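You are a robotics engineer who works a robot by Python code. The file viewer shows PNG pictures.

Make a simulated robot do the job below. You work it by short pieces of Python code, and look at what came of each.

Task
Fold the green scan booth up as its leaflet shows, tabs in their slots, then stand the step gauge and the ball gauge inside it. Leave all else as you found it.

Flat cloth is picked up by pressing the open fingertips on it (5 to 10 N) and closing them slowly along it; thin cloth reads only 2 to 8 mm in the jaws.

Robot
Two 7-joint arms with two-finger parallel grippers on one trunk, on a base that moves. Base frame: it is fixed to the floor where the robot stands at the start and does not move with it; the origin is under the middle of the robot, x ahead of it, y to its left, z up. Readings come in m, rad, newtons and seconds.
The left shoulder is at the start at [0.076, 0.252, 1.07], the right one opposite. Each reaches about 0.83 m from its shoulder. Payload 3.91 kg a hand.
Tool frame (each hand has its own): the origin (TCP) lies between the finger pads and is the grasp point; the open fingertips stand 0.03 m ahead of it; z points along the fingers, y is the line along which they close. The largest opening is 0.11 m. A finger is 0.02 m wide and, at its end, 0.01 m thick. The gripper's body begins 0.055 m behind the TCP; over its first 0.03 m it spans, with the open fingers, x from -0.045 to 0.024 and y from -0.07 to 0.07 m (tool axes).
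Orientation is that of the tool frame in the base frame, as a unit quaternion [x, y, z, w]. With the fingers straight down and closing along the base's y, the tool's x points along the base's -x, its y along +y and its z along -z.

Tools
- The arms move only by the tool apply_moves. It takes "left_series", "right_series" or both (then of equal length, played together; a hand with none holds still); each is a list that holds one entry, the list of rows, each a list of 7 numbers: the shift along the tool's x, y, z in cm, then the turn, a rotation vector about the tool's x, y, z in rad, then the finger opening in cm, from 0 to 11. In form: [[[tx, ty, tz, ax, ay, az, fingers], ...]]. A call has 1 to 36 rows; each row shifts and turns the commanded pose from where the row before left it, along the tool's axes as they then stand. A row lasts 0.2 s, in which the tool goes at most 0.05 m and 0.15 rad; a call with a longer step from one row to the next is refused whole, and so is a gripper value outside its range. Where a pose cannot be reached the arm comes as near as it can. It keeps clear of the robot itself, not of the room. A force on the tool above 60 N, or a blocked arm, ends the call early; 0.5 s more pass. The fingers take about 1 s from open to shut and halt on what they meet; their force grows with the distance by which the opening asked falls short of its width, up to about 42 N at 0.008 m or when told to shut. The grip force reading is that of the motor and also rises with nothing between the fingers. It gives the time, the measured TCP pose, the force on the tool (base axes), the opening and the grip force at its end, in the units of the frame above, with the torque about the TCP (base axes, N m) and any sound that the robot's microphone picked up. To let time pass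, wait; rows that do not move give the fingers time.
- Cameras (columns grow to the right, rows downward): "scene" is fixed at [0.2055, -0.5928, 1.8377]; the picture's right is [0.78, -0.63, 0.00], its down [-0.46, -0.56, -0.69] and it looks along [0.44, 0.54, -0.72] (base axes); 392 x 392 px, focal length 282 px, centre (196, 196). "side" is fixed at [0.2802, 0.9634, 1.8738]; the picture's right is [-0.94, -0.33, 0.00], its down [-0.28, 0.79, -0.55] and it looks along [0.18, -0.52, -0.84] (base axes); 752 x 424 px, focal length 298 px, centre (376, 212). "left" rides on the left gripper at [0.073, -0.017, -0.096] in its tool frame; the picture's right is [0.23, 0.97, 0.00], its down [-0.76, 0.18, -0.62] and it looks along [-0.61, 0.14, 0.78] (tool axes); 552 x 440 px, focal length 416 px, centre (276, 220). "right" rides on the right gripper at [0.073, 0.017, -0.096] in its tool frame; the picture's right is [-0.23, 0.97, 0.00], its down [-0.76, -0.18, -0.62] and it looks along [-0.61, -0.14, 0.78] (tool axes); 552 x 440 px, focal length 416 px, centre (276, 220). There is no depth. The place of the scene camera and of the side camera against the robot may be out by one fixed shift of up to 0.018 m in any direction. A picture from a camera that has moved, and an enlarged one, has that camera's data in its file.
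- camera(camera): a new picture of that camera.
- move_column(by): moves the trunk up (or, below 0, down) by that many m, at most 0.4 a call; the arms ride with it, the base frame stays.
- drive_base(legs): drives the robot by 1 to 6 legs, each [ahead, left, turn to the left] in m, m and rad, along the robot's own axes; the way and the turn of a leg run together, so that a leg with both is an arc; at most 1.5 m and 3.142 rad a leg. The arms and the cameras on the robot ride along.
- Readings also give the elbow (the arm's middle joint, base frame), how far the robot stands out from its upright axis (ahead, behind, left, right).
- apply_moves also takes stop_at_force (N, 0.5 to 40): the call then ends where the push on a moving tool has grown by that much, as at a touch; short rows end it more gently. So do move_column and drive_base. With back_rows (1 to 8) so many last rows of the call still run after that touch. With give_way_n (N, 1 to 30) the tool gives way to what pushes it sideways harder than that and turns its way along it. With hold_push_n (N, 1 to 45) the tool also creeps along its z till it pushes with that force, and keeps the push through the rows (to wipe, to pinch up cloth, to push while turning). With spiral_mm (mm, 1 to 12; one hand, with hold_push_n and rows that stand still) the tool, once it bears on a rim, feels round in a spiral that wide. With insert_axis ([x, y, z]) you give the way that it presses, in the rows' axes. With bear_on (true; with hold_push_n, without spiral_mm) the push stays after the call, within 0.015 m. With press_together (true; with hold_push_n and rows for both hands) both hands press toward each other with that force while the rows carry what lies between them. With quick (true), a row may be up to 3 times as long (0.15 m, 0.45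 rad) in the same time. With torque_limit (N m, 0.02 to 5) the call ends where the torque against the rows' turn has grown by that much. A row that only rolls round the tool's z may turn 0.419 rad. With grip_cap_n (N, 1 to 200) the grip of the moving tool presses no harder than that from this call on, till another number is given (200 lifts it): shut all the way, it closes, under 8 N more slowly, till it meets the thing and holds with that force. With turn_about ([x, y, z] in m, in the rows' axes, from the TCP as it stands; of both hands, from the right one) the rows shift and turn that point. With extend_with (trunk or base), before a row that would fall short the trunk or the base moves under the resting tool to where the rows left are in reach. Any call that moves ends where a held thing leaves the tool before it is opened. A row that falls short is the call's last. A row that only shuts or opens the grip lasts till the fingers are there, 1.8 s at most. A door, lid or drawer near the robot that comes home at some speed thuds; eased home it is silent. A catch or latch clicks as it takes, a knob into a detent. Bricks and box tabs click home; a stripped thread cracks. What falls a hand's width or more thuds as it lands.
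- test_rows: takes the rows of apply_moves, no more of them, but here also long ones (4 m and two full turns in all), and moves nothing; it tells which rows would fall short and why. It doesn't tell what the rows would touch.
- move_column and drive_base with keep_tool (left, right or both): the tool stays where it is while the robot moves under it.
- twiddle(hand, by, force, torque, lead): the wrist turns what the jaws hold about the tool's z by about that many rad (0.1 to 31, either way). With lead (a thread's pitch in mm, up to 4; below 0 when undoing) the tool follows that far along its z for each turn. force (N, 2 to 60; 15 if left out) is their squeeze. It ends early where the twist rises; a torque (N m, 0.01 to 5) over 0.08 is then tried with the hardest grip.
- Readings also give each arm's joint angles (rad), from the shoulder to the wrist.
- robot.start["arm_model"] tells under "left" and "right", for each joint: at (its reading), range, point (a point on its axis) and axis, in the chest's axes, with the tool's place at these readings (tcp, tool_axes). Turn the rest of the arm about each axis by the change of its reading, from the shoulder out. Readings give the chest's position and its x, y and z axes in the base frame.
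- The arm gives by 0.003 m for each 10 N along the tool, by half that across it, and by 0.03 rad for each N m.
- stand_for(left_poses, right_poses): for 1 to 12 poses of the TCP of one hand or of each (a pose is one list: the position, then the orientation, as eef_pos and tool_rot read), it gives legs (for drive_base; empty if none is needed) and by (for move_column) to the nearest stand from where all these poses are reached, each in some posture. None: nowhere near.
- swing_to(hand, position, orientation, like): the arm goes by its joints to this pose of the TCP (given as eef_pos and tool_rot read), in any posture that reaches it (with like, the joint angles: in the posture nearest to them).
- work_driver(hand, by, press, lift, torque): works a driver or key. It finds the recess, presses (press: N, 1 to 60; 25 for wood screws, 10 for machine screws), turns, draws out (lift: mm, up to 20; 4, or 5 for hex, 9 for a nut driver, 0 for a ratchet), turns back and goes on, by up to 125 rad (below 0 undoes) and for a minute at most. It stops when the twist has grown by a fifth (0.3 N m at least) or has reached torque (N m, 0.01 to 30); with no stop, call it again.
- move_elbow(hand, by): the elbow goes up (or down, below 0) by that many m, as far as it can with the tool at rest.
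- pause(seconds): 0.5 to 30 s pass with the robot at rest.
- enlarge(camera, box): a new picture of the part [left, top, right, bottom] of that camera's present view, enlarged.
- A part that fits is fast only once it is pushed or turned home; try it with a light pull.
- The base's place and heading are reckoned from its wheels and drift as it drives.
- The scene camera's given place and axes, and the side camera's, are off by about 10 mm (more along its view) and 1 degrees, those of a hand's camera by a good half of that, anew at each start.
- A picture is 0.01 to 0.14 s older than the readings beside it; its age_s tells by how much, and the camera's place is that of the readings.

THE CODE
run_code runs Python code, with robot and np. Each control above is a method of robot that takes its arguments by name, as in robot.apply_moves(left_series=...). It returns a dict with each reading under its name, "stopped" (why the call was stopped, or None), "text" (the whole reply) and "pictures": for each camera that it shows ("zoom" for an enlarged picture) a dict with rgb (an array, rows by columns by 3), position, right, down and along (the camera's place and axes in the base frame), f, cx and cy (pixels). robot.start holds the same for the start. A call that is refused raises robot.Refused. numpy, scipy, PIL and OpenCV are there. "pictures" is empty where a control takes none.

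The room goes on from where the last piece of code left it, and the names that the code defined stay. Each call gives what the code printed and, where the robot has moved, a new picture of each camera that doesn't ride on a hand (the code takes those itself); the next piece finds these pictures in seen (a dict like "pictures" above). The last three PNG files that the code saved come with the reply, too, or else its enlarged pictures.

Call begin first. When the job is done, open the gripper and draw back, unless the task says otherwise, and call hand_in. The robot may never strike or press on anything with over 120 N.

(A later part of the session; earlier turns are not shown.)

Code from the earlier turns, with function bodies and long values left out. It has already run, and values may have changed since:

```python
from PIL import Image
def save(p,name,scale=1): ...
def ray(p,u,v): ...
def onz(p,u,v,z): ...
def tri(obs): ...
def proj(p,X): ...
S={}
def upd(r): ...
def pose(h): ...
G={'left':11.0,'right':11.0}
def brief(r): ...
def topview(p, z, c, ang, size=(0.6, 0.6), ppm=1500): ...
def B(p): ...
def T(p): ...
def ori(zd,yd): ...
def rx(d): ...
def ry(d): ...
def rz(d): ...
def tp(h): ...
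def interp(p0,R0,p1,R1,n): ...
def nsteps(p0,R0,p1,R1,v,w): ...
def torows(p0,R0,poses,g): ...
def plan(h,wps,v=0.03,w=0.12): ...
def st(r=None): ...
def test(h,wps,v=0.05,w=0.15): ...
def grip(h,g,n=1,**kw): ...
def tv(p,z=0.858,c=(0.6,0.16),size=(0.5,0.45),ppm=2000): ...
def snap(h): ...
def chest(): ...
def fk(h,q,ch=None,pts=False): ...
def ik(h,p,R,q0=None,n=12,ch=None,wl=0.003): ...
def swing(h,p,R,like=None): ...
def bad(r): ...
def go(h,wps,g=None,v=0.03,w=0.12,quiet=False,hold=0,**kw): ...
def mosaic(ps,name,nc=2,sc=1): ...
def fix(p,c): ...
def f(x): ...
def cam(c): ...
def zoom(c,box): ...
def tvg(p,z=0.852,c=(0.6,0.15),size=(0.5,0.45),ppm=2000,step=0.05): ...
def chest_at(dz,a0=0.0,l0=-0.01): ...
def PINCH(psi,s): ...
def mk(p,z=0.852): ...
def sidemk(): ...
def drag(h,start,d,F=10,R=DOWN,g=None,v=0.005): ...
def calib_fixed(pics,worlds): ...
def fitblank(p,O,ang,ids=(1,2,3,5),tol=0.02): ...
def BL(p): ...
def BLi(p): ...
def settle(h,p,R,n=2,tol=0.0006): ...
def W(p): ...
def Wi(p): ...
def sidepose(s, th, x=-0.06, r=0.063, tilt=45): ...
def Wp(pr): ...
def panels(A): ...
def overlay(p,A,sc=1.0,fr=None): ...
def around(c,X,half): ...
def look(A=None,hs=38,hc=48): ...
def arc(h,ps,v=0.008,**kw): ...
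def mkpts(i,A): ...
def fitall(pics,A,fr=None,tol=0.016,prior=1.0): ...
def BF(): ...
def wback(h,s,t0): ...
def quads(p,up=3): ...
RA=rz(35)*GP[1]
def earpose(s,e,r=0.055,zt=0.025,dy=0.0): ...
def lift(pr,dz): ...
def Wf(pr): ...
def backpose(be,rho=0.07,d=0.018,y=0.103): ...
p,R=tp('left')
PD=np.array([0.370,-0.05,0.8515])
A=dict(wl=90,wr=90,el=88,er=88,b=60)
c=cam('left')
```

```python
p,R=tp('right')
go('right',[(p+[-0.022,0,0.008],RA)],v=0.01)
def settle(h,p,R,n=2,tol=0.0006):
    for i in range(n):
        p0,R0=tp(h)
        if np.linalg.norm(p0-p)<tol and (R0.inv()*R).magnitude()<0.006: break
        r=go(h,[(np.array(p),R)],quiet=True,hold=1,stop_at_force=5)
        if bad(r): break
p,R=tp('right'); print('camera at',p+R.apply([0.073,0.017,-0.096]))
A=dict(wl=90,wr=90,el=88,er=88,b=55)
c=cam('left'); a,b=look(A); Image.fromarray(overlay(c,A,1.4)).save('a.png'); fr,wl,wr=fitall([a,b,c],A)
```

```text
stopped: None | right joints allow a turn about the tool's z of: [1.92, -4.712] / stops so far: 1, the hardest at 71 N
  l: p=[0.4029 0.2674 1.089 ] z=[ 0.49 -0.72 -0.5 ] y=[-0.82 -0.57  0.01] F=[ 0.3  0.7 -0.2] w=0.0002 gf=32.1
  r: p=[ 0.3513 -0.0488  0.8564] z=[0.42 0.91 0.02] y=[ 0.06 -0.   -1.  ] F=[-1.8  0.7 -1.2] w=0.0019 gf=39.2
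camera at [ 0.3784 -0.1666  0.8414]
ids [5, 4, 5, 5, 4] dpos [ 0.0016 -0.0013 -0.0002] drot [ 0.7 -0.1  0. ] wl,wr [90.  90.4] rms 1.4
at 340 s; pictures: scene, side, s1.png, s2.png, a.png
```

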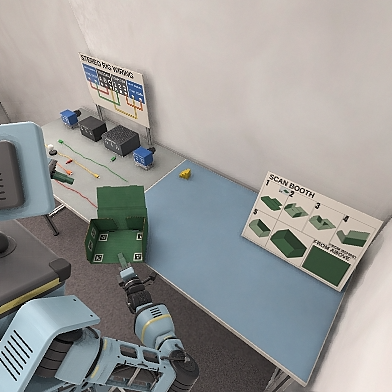

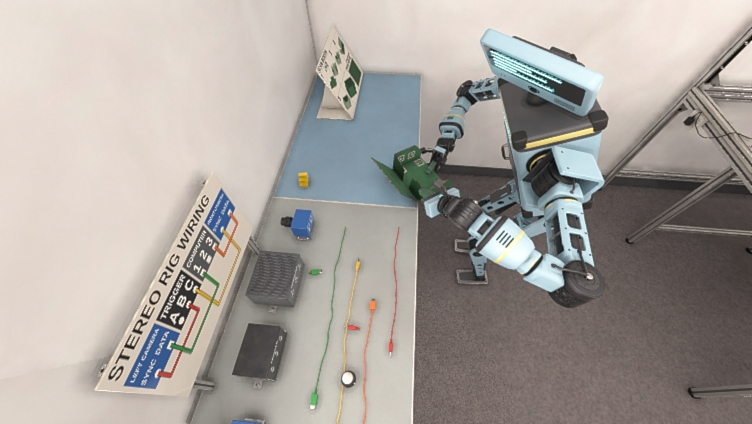

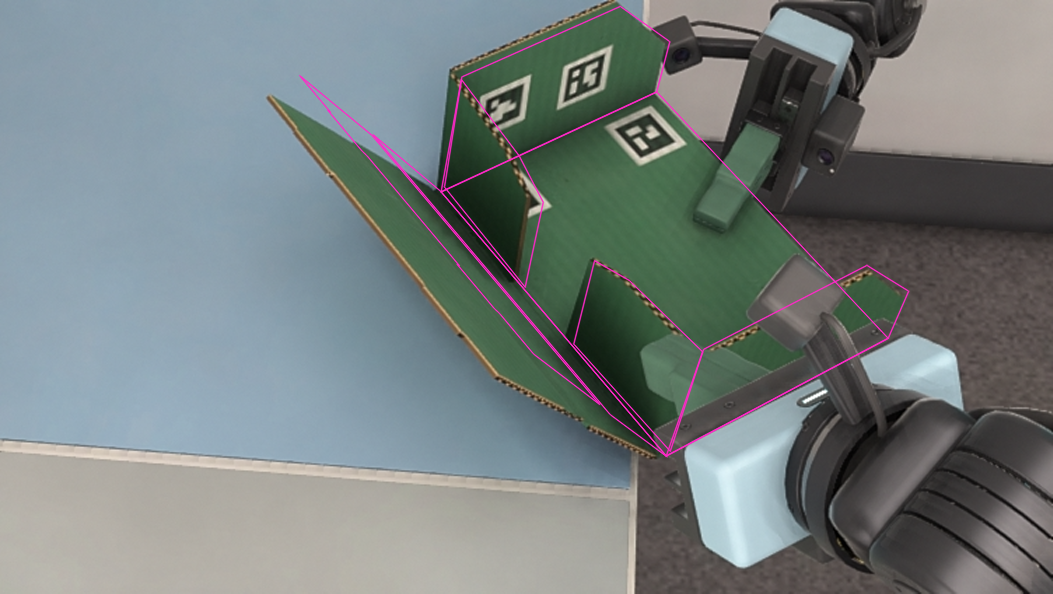

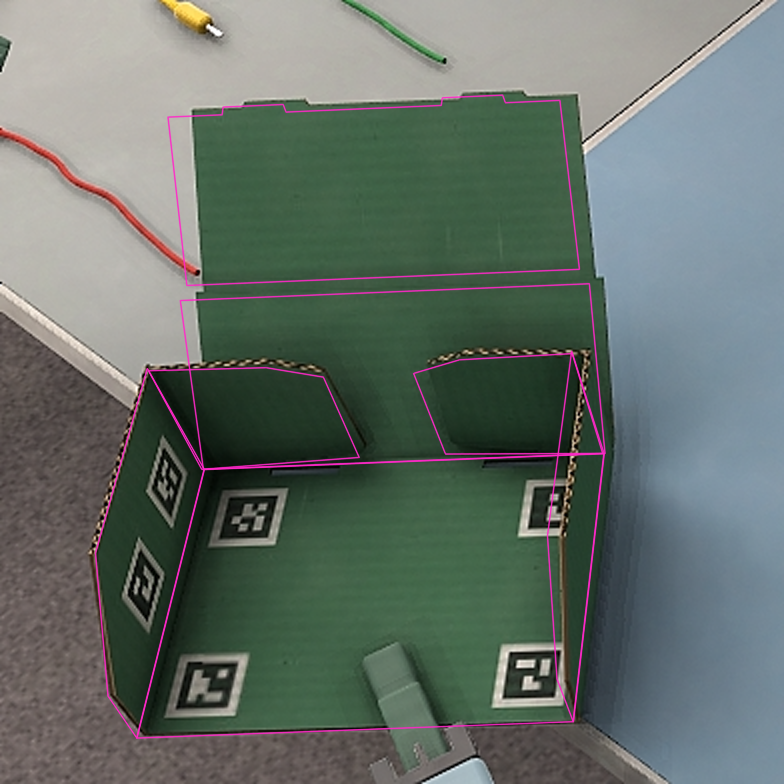

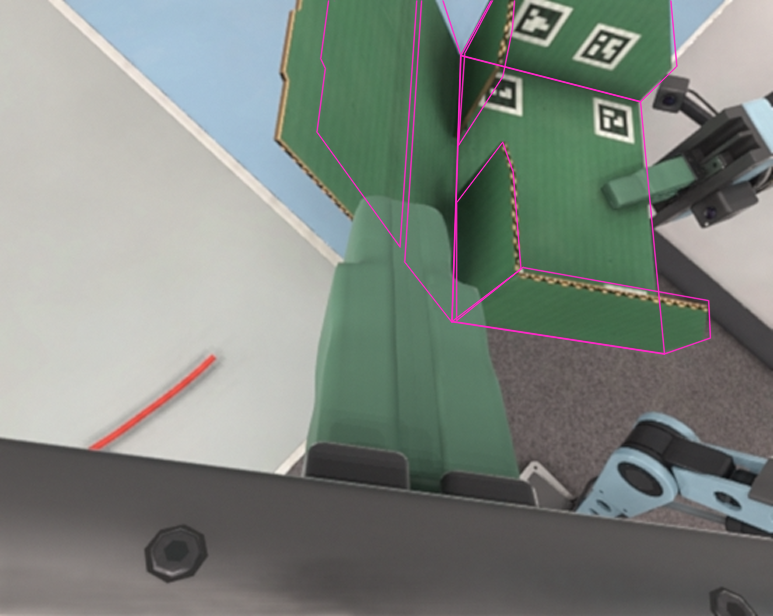

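```python
PD=np.array([0.340,-0.045,0.8515])
go('right',[(PD+[0,0,0.008],RA)],v=0.005,w=0.03,stop_at_force=5,quiet=True); settle('right',PD+[0,0,0.008],RA)
go('right',[(PD,RA)],v=0.003,stop_at_force=4,hold=2); settle('right',PD,RA); st()
FRZ=BF(); print(FRZ[0],FRZ[1].as_euler('xyz',degrees=True))
def fork(F,w,ga,y=0.0):
    g=np.radians(ga);c,s=np.cos(g),np.sin(g)
    return np.array([F[0]+w/2*c+0.03*s,y,F[1]-w/2*s+0.03*c]),ori([-s,0,-c],[-c,0,s])
pathA=[((0.165,0.115),10),((0.135,0.122),15),((0.10,0.132),22),((0.05,0.135),33),((0.02,0.127),38),((0.0,0.119),40),((-0.02,0.117),40),((-0.04,0.112),40)]
f0=fork(pathA[0][0],0.06,10)
test('left',[Wf(lift(f0,0.07))]+[Wf(fork(F,0.06,g)) for F,g in pathA]+[Wf(fork((-0.008,0.025),0.012,0))])
A=dict(wl=90,wr=90,el=85,er=85,b=48)
c=cam('left'); a,b=look(A); Image.fromarray(overlay(c,A,1.4)).save('a.png'); fr,wl,wr=fitall([a,b,c],A)
```

```text
stopped: None | right joints allow a turn about the tool's z of: [2.094, -4.712] / stops so far: 1, the hardest at 71 N
  l: p=[0.4028 0.2671 1.0886] z=[ 0.49 -0.72 -0.5 ] y=[-0.82 -0.57  0.01] F=[ 0.5 -0.5  0.7] w=0.0002 gf=33.0
  r: p=[ 0.3389 -0.0453  0.8519] z=[0.46 0.89 0.  ] y=[ 0.  0. -1.] F=[-0.4  0.2  2. ] w=0.0019 gf=39.0
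  l: p=[0.4027 0.267  1.0886] z=[ 0.49 -0.72 -0.5 ] y=[-0.82 -0.57  0.01] F=[-0.3  0.1 -0.5] w=0.0002 gf=32.8
  r: p=[ 0.3422 -0.0442  0.8523] z=[ 0.45  0.89 -0.  ] y=[-0.  0. -1.] F=[-2.  -0.2  3.4] w=0.0019 gf=38.7
[0.449  0.0578 0.8531] [ 0.1543  0.2046 35.1262]
every row is in reach
ids [4, 5, 5, 5, 4, 6] dpos [ 0.0002 -0.0015 -0.    ] drot [ 0.6 -0.5 -0. ] wl,wr [90.  90.8] rms 1.29
at 346 s; pictures: scene, side, s1.png, s2.png, a.png
```

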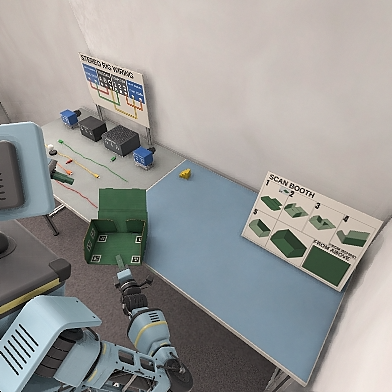

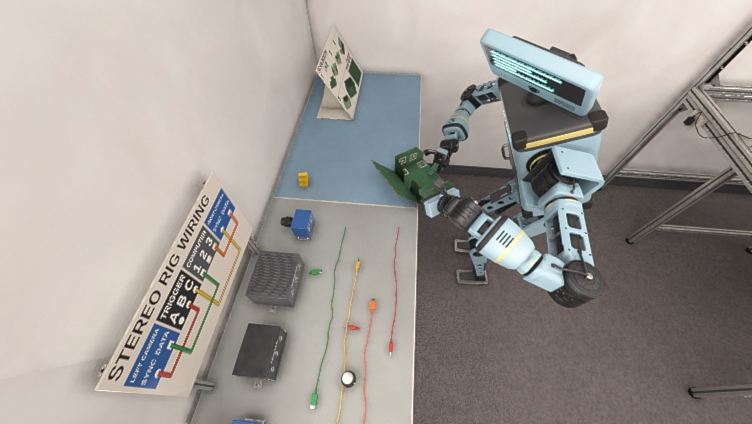

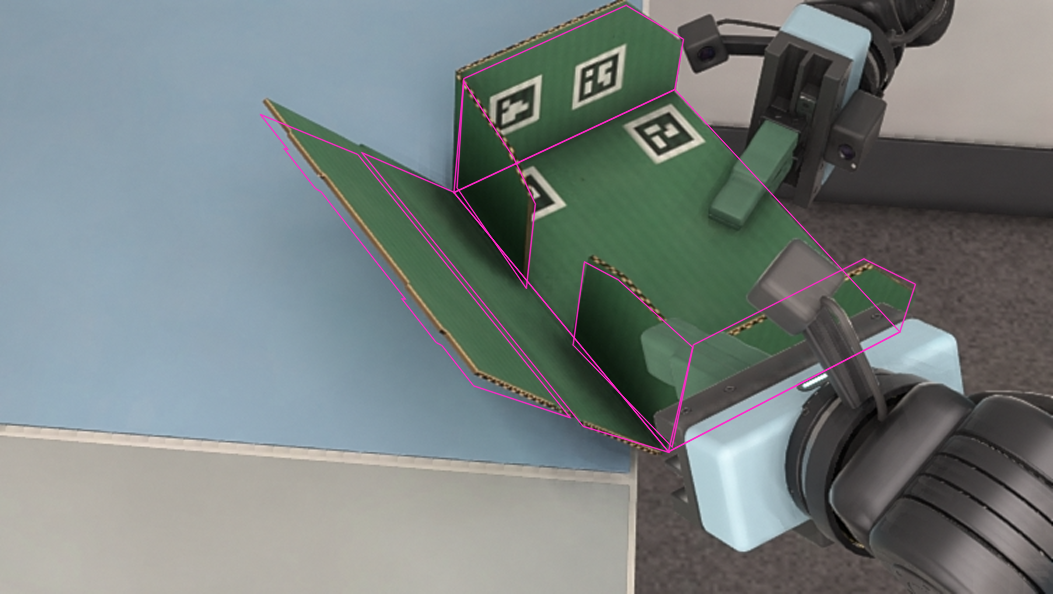

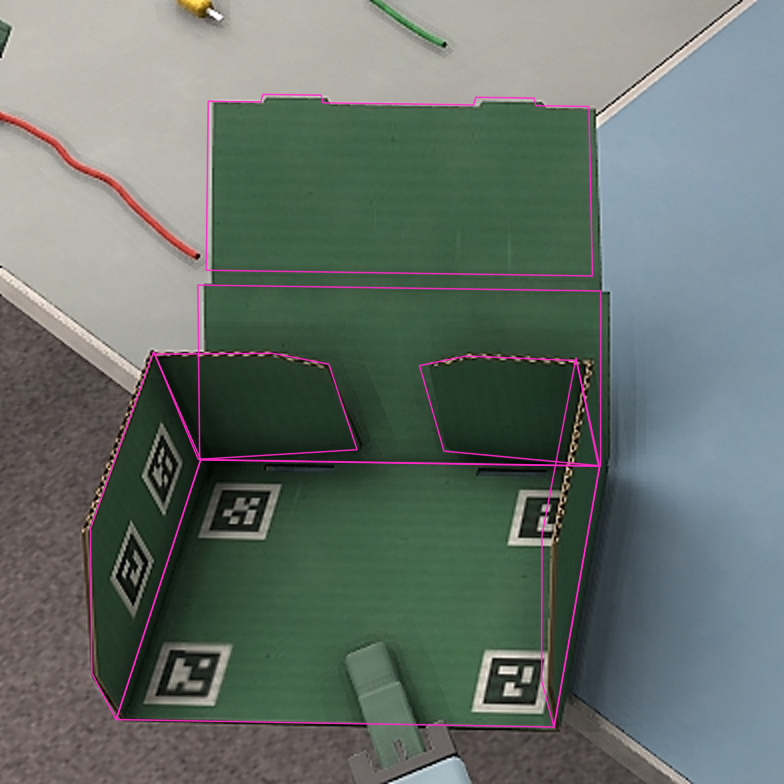

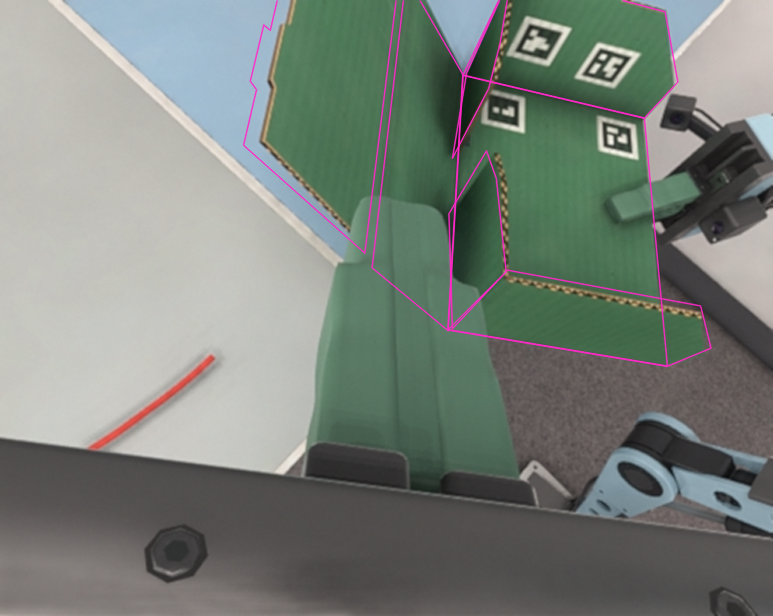

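```python
FRZ=(np.array([0.449,0.0565,0.8525]),rz(35.1))
go('left',[Wf(lift(f0,0.10))],g=6,quiet=True,stop_at_force=8)
go('left',[Wf(f0)],v=0.015,stop_at_force=4); print(S['left_joint angles'])
c0=cam('left')
r=go('left',[Wf(fork(F,0.06,g)) for F,g in pathA[1:4]],v=0.006,w=0.04,stop_at_force=8,hold=2)
c=cam('left'); a,b=look(); mosaic([c0,c],'a.png',sc=1.3)
```

```text
stopped: None | left joints allow a turn about the tool's z of: [2.443, -3.665] / stops so far: 1, the hardest at 71 N
  l: p=[0.612  0.1701 0.991 ] z=[-0.14 -0.1  -0.98] y=[-0.8  -0.57  0.17] F=[-0.2 -0.1 -0.6] w=0.0603 gf=0.0
  r: p=[ 0.3424 -0.0437  0.8516] z=[0.45 0.89 0.  ] y=[ 0.  0. -1.] F=[-0.2  0.4  3.1] w=0.0019 gf=38.6
[2.128, 0.239, -1.799, 0.679, -1.197, 1.627, -0.534]
stopped: stopped in row 15 (left hand): the force on the tool changed by as much as was asked; the commanded pose now lies on the row's line, as far along as the tool got | left joints allow a turn about the tool's z of: [2.618, -3.665] / stops so far: 1, the hardest at 71 N / stopped in row 15 (left hand): the force on the tool changed by as much as was asked; the commanded pose now lies on the row's line, as far along as the tool got
  l: p=[0.5539 0.1332 1.0018] z=[-0.35 -0.25 -0.9 ] y=[-0.74 -0.52  0.43] F=[1.  0.3 1.9] w=0.0603 gf=0.0
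  r: p=[ 0.3407 -0.0442  0.8514] z=[0.45 0.89 0.  ] y=[ 0.  0. -1.] F=[-0.5  0.5  2. ] w=0.0019 gf=38.5
at 364 s; pictures: scene, side, s1.png, s2.png, a.png
```

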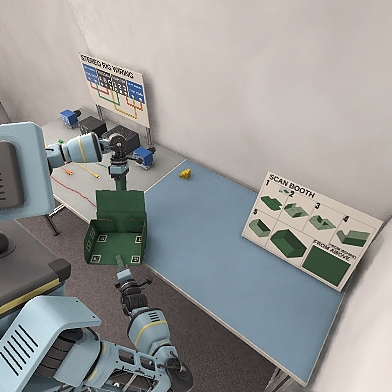

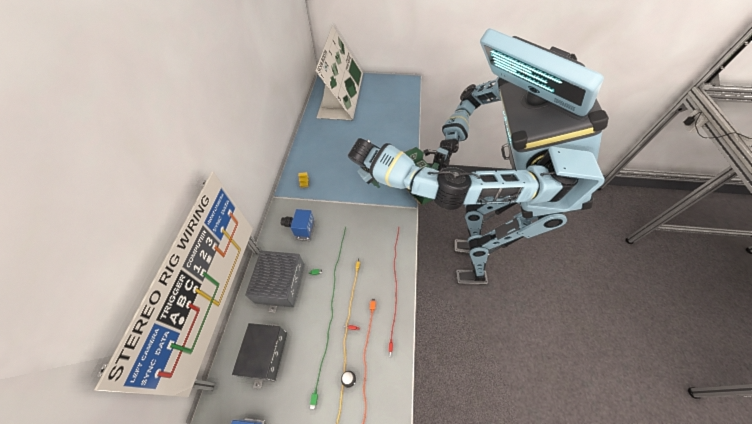

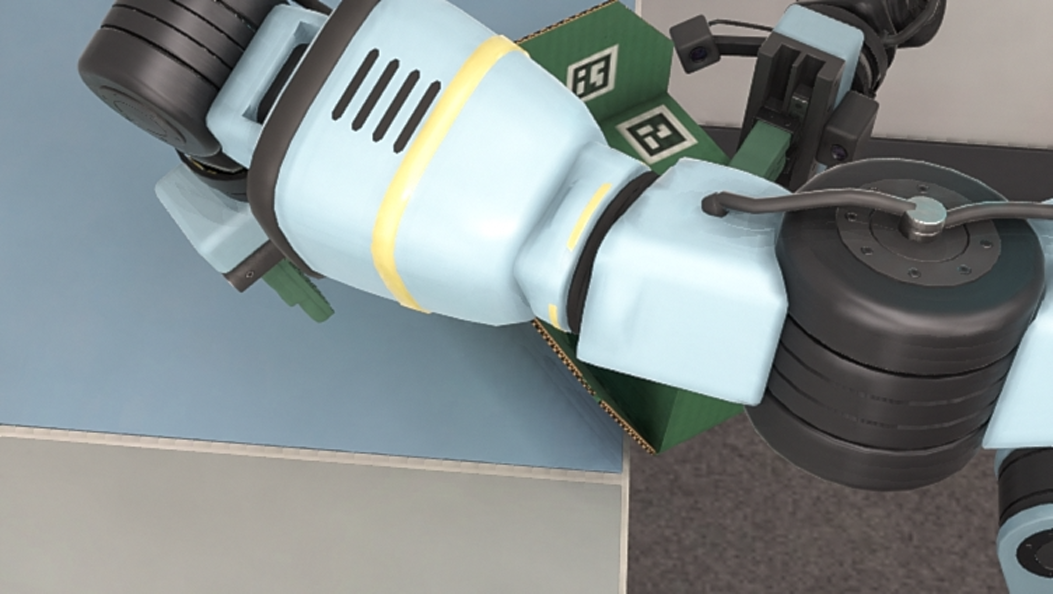

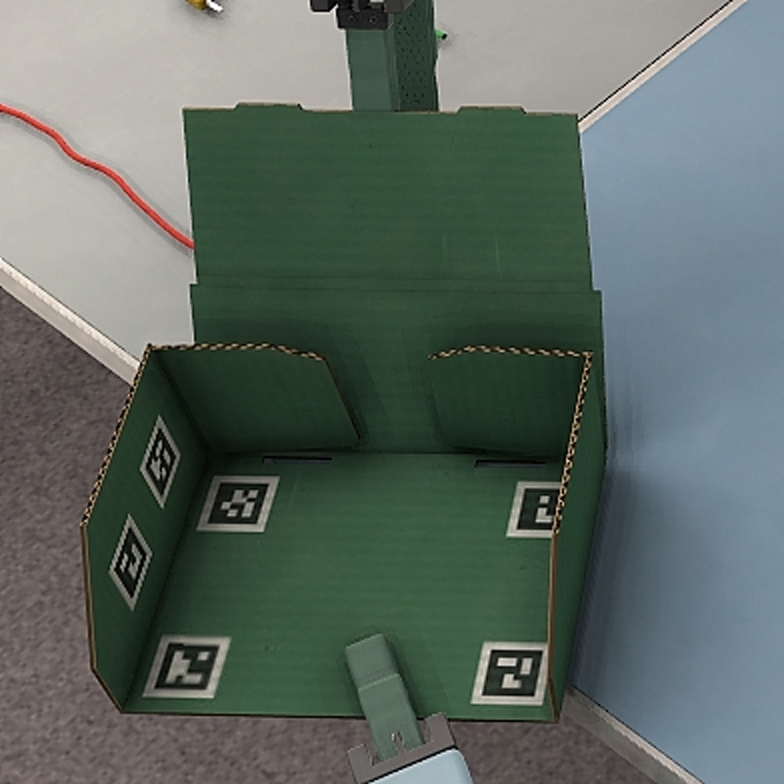

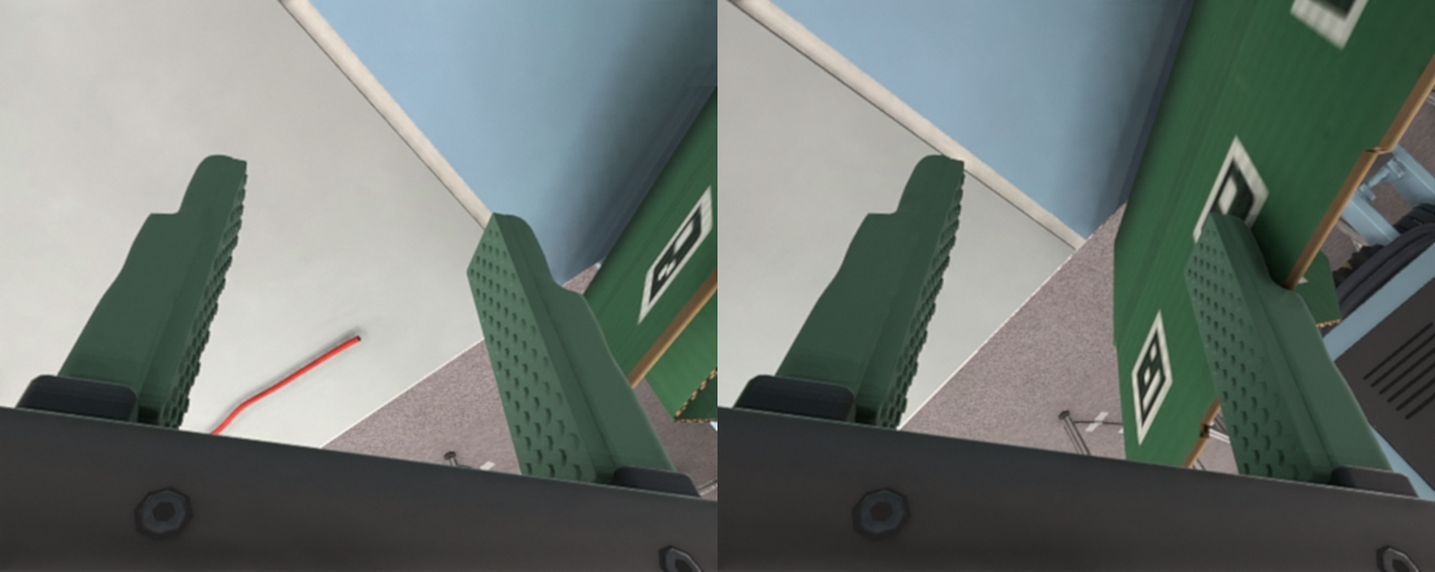

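```python
print(Wi(tp('left')[0]))
pA=[((0.096,0.141),28),((0.085,0.145),34),((0.065,0.148),38),((0.04,0.146),40),((0.02,0.138),40)]
r=go('left',[Wf(fork(F,0.06,g)) for F,g in pA],v=0.005,w=0.04,stop_at_force=8,hold=2); print(S['left_joint angles'])
c=cam('left'); a,b=look(); save(c,'a.png',1.4)
```

```text
[ 0.1307 -0.0005  0.1488]
stopped: None | left joints allow a turn about the tool's z of: [2.793, -3.665] / stops so far: 1, the hardest at 71 N
  l: p=[0.4984 0.0899 0.9933] z=[-0.53 -0.37 -0.76] y=[-0.62 -0.44  0.65] F=[0.7 0.7 0.2] w=0.0603 gf=0.1
  r: p=[ 0.3409 -0.0445  0.8514] z=[0.45 0.89 0.  ] y=[ 0.  0. -1.] F=[-0.9 -0.2  0.6] w=0.0019 gf=38.7
[2.028, 0.36, -1.655, 1.031, -0.836, 1.71, -0.262]
at 370 s; pictures: scene, side, s1.png, s2.png, a.png
```

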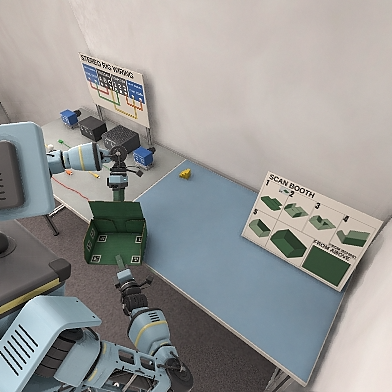

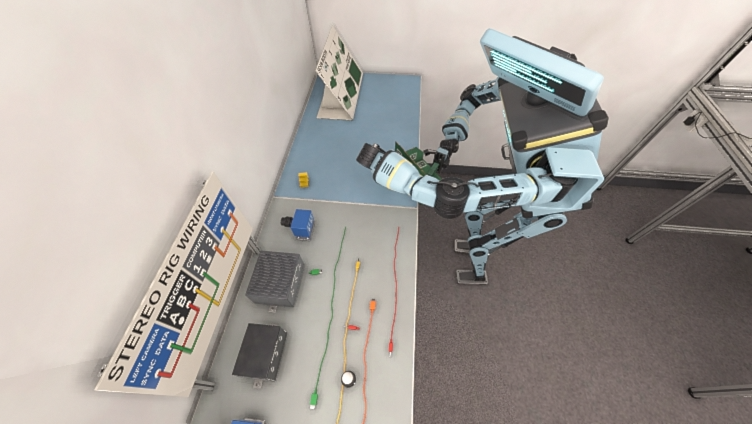

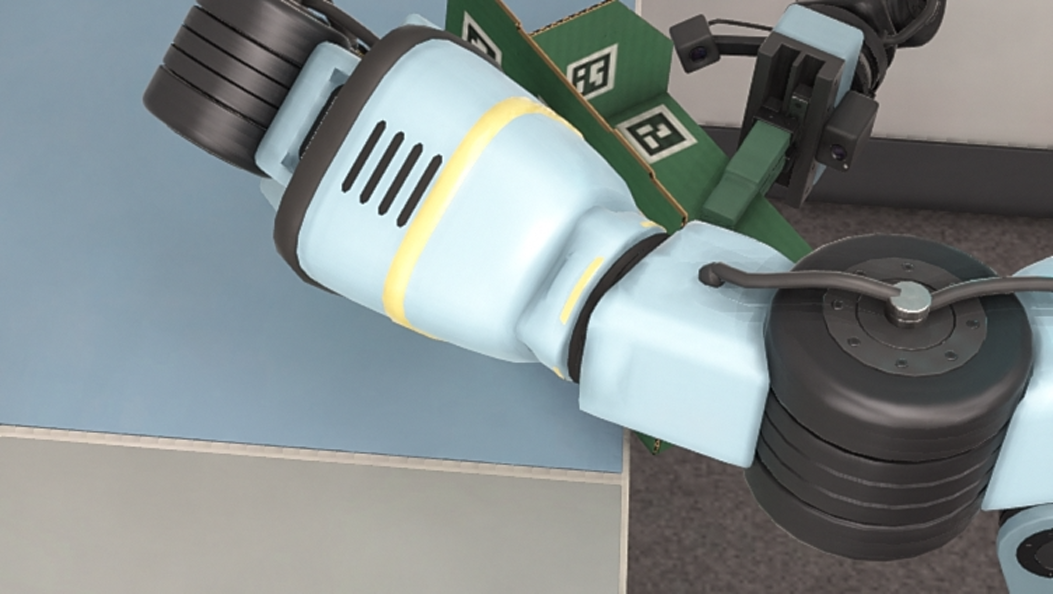

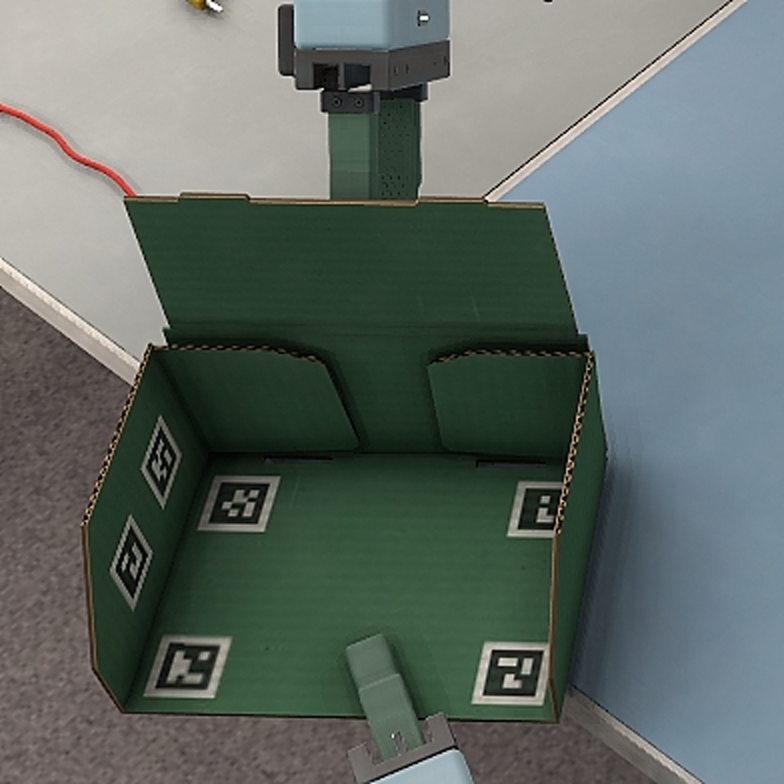

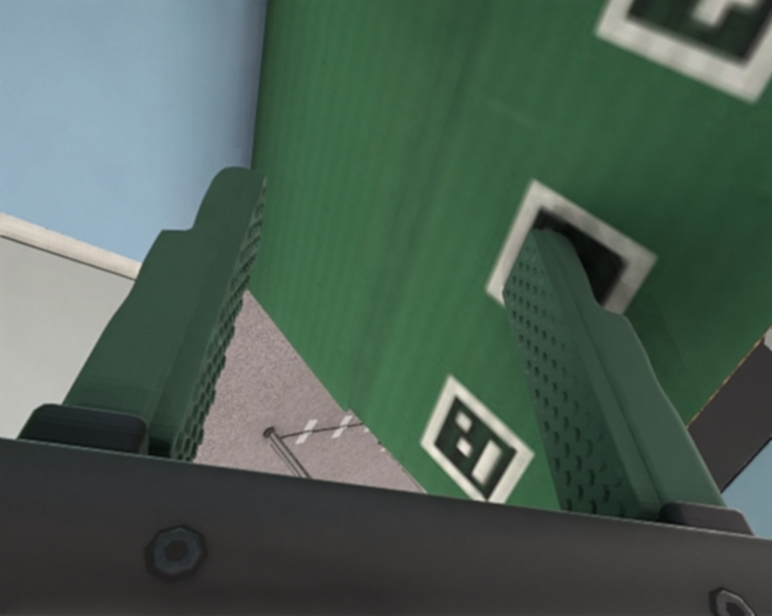

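```python
pA=[((0.0,0.132),40),((-0.02,0.123),40),((-0.038,0.113),40)]
r=go('left',[Wf(fork(F,0.06,g)) for F,g in pA],v=0.004,w=0.04,stop_at_force=8,hold=2); print(S['left_joint angles'])
A=dict(wl=90,wr=90,el=90,er=90,b=88,t1=37,t2=37)
c=cam('left'); a,b=look(A); Image.fromarray(overlay(c,A,1.4)).save('a.png')
```

```text
stopped: None | left joints allow a turn about the tool's z of: [2.967, -3.491] / stops so far: 1, the hardest at 71 N
  l: p=[0.4542 0.0592 0.9694] z=[-0.53 -0.37 -0.76] y=[-0.62 -0.44  0.65] F=[2.8 3.2 2.4] w=0.0599 gf=0.1
  r: p=[ 0.34   -0.0467  0.8517] z=[0.45 0.89 0.  ] y=[ 0.  0. -1.] F=[-4.1 -1.9 -1.8] w=0.0019 gf=38.6
[1.993, 0.419, -1.658, 1.292, -0.862, 1.552, -0.127]
at 373 s; pictures: scene, side, s1.png, s2.png, a.png
```

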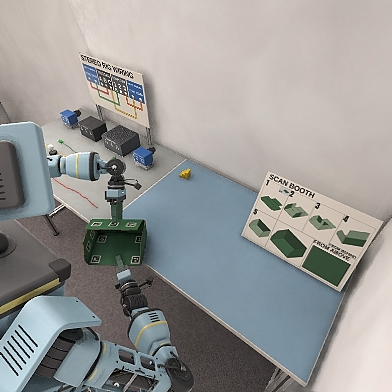

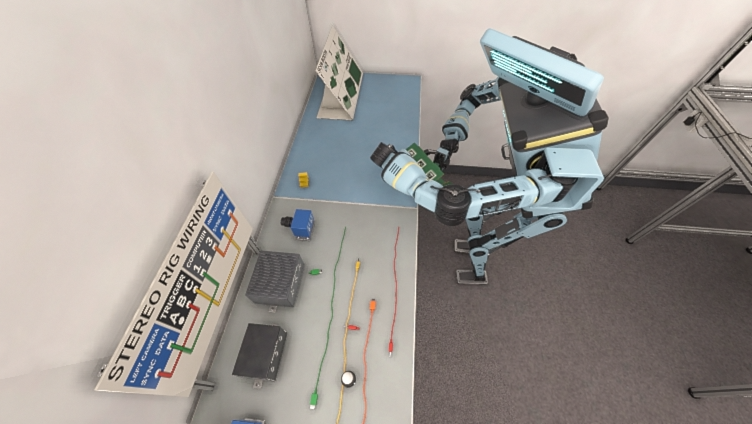

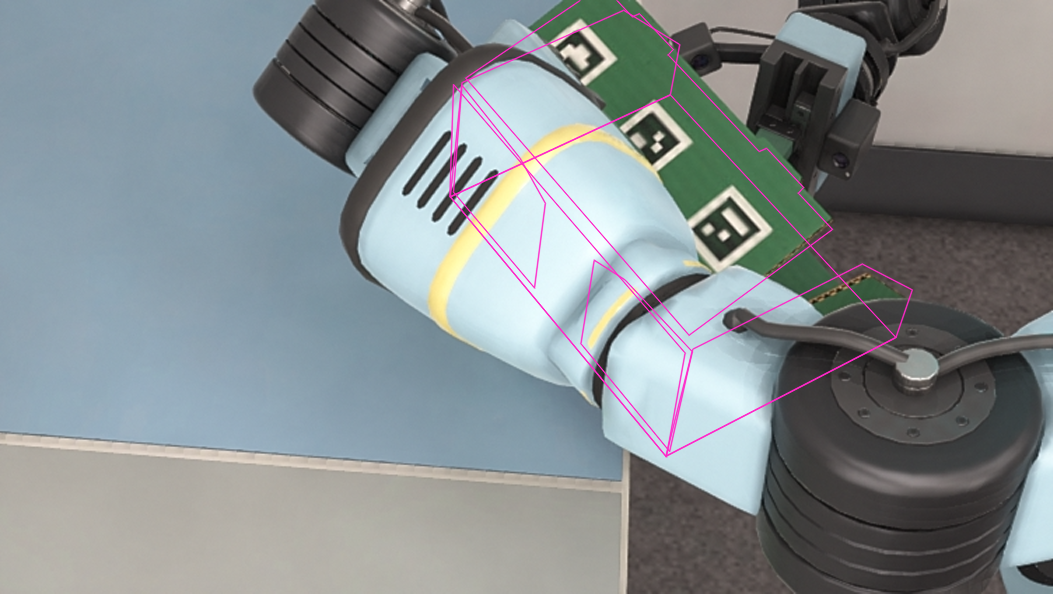

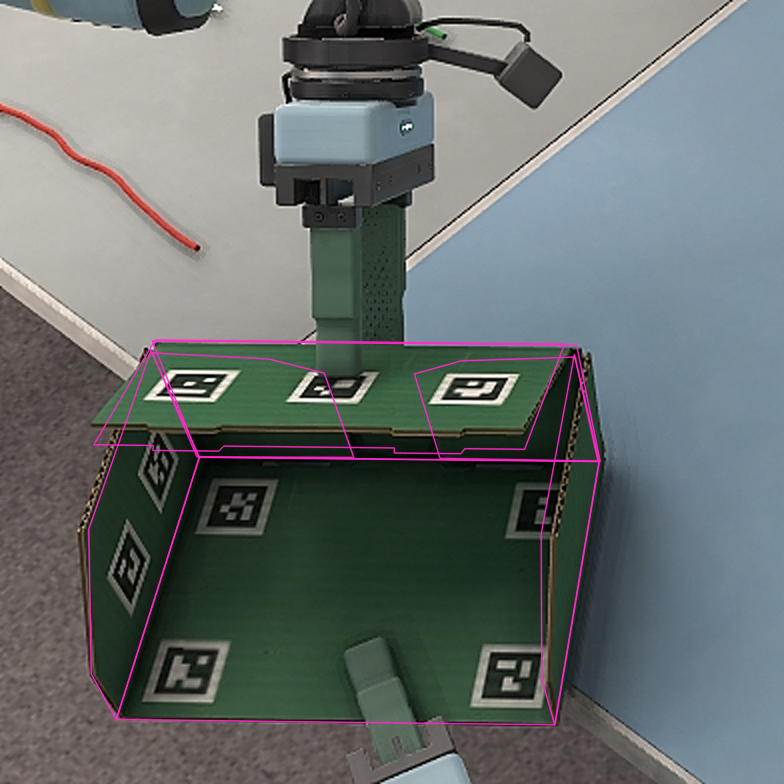

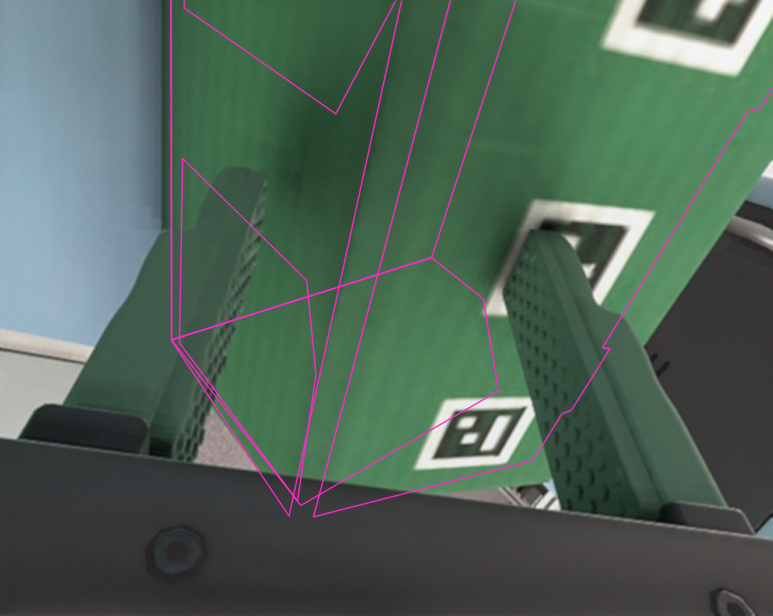

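```python
def roll(phi,ga,w,xr=0.007):
    f=np.radians(phi);Fx=xr-w*np.cos(np.radians(ga))
    r=(-0.004-0.003*np.cos(f)-Fx)/np.sin(f)
    Fz=0.097-r*np.cos(f)+0.003*np.sin(f)
    return fork((Fx,Fz),w,ga),r
ps=[roll(p,g,0.06) for p,g in((100,36),(85,32),(70,28),(60,25),(50,21))]; print([round(x[1],3) for x in ps])
r=go('left',[Wf(x[0]) for x in ps],v=0.003,w=0.03,stop_at_force=8,hold=2); print(S['left_joint angles'])
A=dict(wl=90,wr=90,el=90,er=90,b=88,t1=66,t2=66)
c=cam('left'); a,b=look(A); Image.fromarray(overlay(c,A,1.4)).save('a.png')
```

```text
[np.float64(0.039), np.float64(0.04), np.float64(0.044), np.float64(0.048), np.float64(0.056)]
stopped: None | left joints allow a turn about the tool's z of: [3.142, -3.316] / stops so far: 1, the hardest at 71 N
  l: p=[0.4399 0.0506 0.9336] z=[-0.29 -0.21 -0.93] y=[-0.77 -0.54  0.36] F=[0.1 0.4 3.2] w=0.0604 gf=0.5
  r: p=[ 0.3404 -0.0448  0.8512] z=[ 0.45  0.89 -0.  ] y=[-0.  0. -1.] F=[ 0.1 -0.8  0.2] w=0.0019 gf=38.7
[2.086, 0.419, -1.798, 1.546, -1.127, 1.333, 0.072]
at 377 s; pictures: scene, side, s1.png, s2.png, a.png
```

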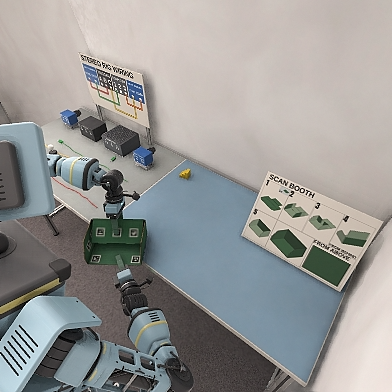

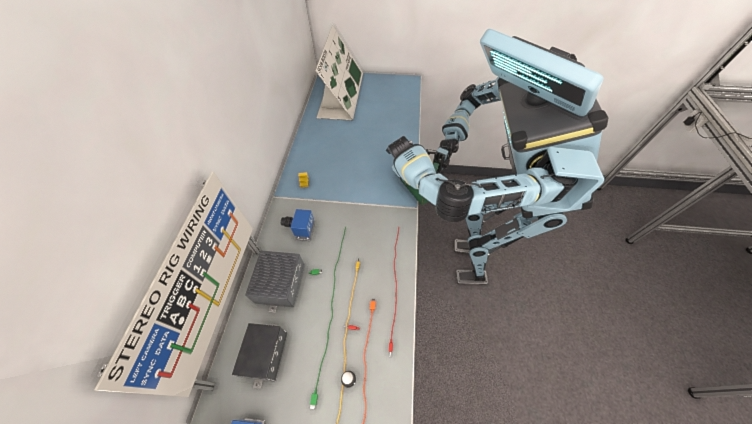

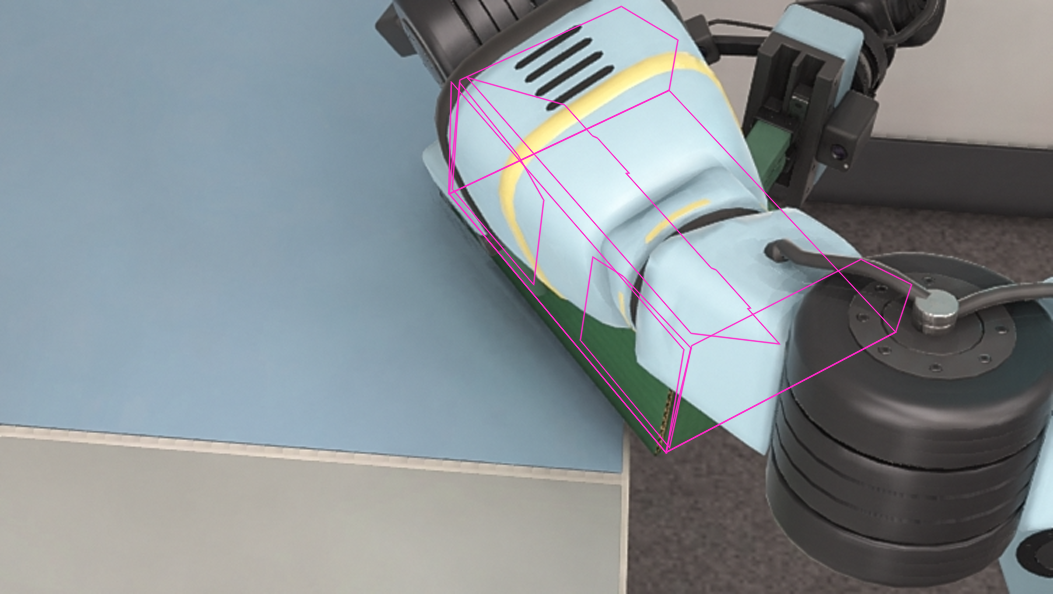

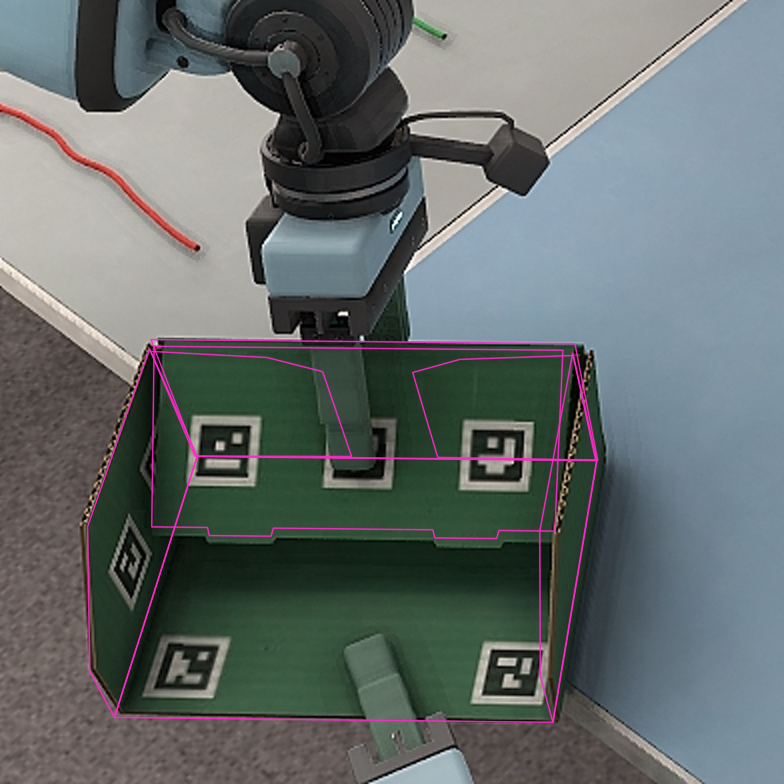

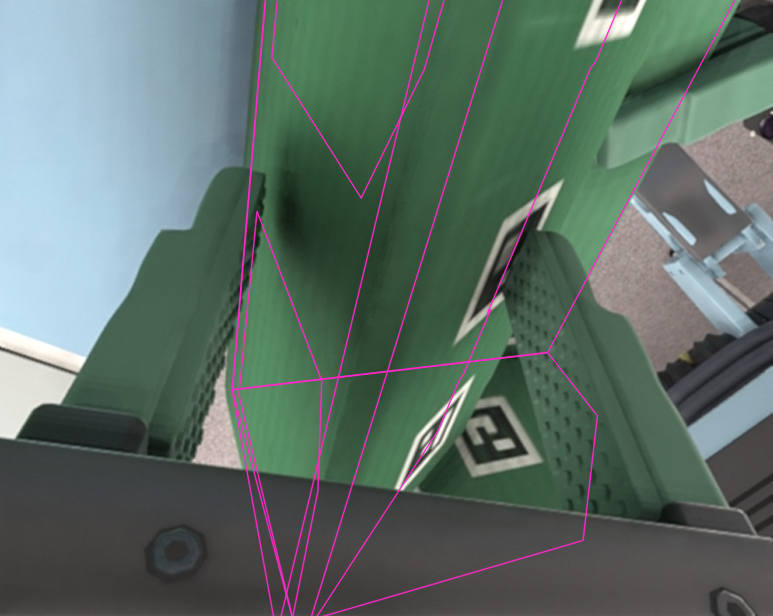

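```python
def rollw(w,ga,r,xr=0.006):
    Fx=xr-w*np.cos(np.radians(ga));f=np.arcsin(np.clip((-0.007-Fx)/r,-0.1,1))
    return fork((Fx,0.097-r*np.cos(f)+0.003*np.sin(f)),w,ga),np.degrees(f)
def gomulti(h,lst,n=3,**kw):
    p0,R0=tp(h);pa,Ra=p0,R0;ps=[];gs=[]
    for (p,R),g in lst:
        ps+=interp(pa,Ra,p,R,n);gs+=[g]*n;pa,Ra=p,R
    ps+=[ps[-1]]*2;gs+=[gs[-1]]*2;G[h]=gs[-1]
    r=upd(robot.apply_moves(**{h+'_series':[torows(p0,R0,ps,gs)]},**kw));st(r);return r
steps=[(0.056,19,0.058),(0.052,17,0.060),(0.048,15,0.062),(0.044,13,0.063),(0.040,11,0.064),(0.036,9,0.065),(0.032,7,0.066)]
print([round(rollw(*s)[1]) for s in steps])
r=gomulti('left',[(Wf(rollw(*s)[0]),s[0]*100) for s in steps],stop_at_force=10)
c=cam('left'); a,b=look(); save(c,'a.png',1.4)
```

```text
[44, 38, 33, 28, 24, 20, 17]
stopped: None | left joints allow a turn about the tool's z of: [3.142, -3.142] / stops so far: 1, the hardest at 71 N
  l: p=[0.4442 0.0532 0.9148] z=[-0.1  -0.07 -0.99] y=[-0.82 -0.57  0.12] F=[-1.3 -1.4  2.7] w=0.0323 gf=1.2
  r: p=[ 0.3409 -0.0445  0.8512] z=[ 0.45  0.89 -0.  ] y=[-0.  0. -1.] F=[1.2 1.6 0.5] w=0.0019 gf=38.3
at 382 s; pictures: scene, side, s1.png, s2.png, a.png
```

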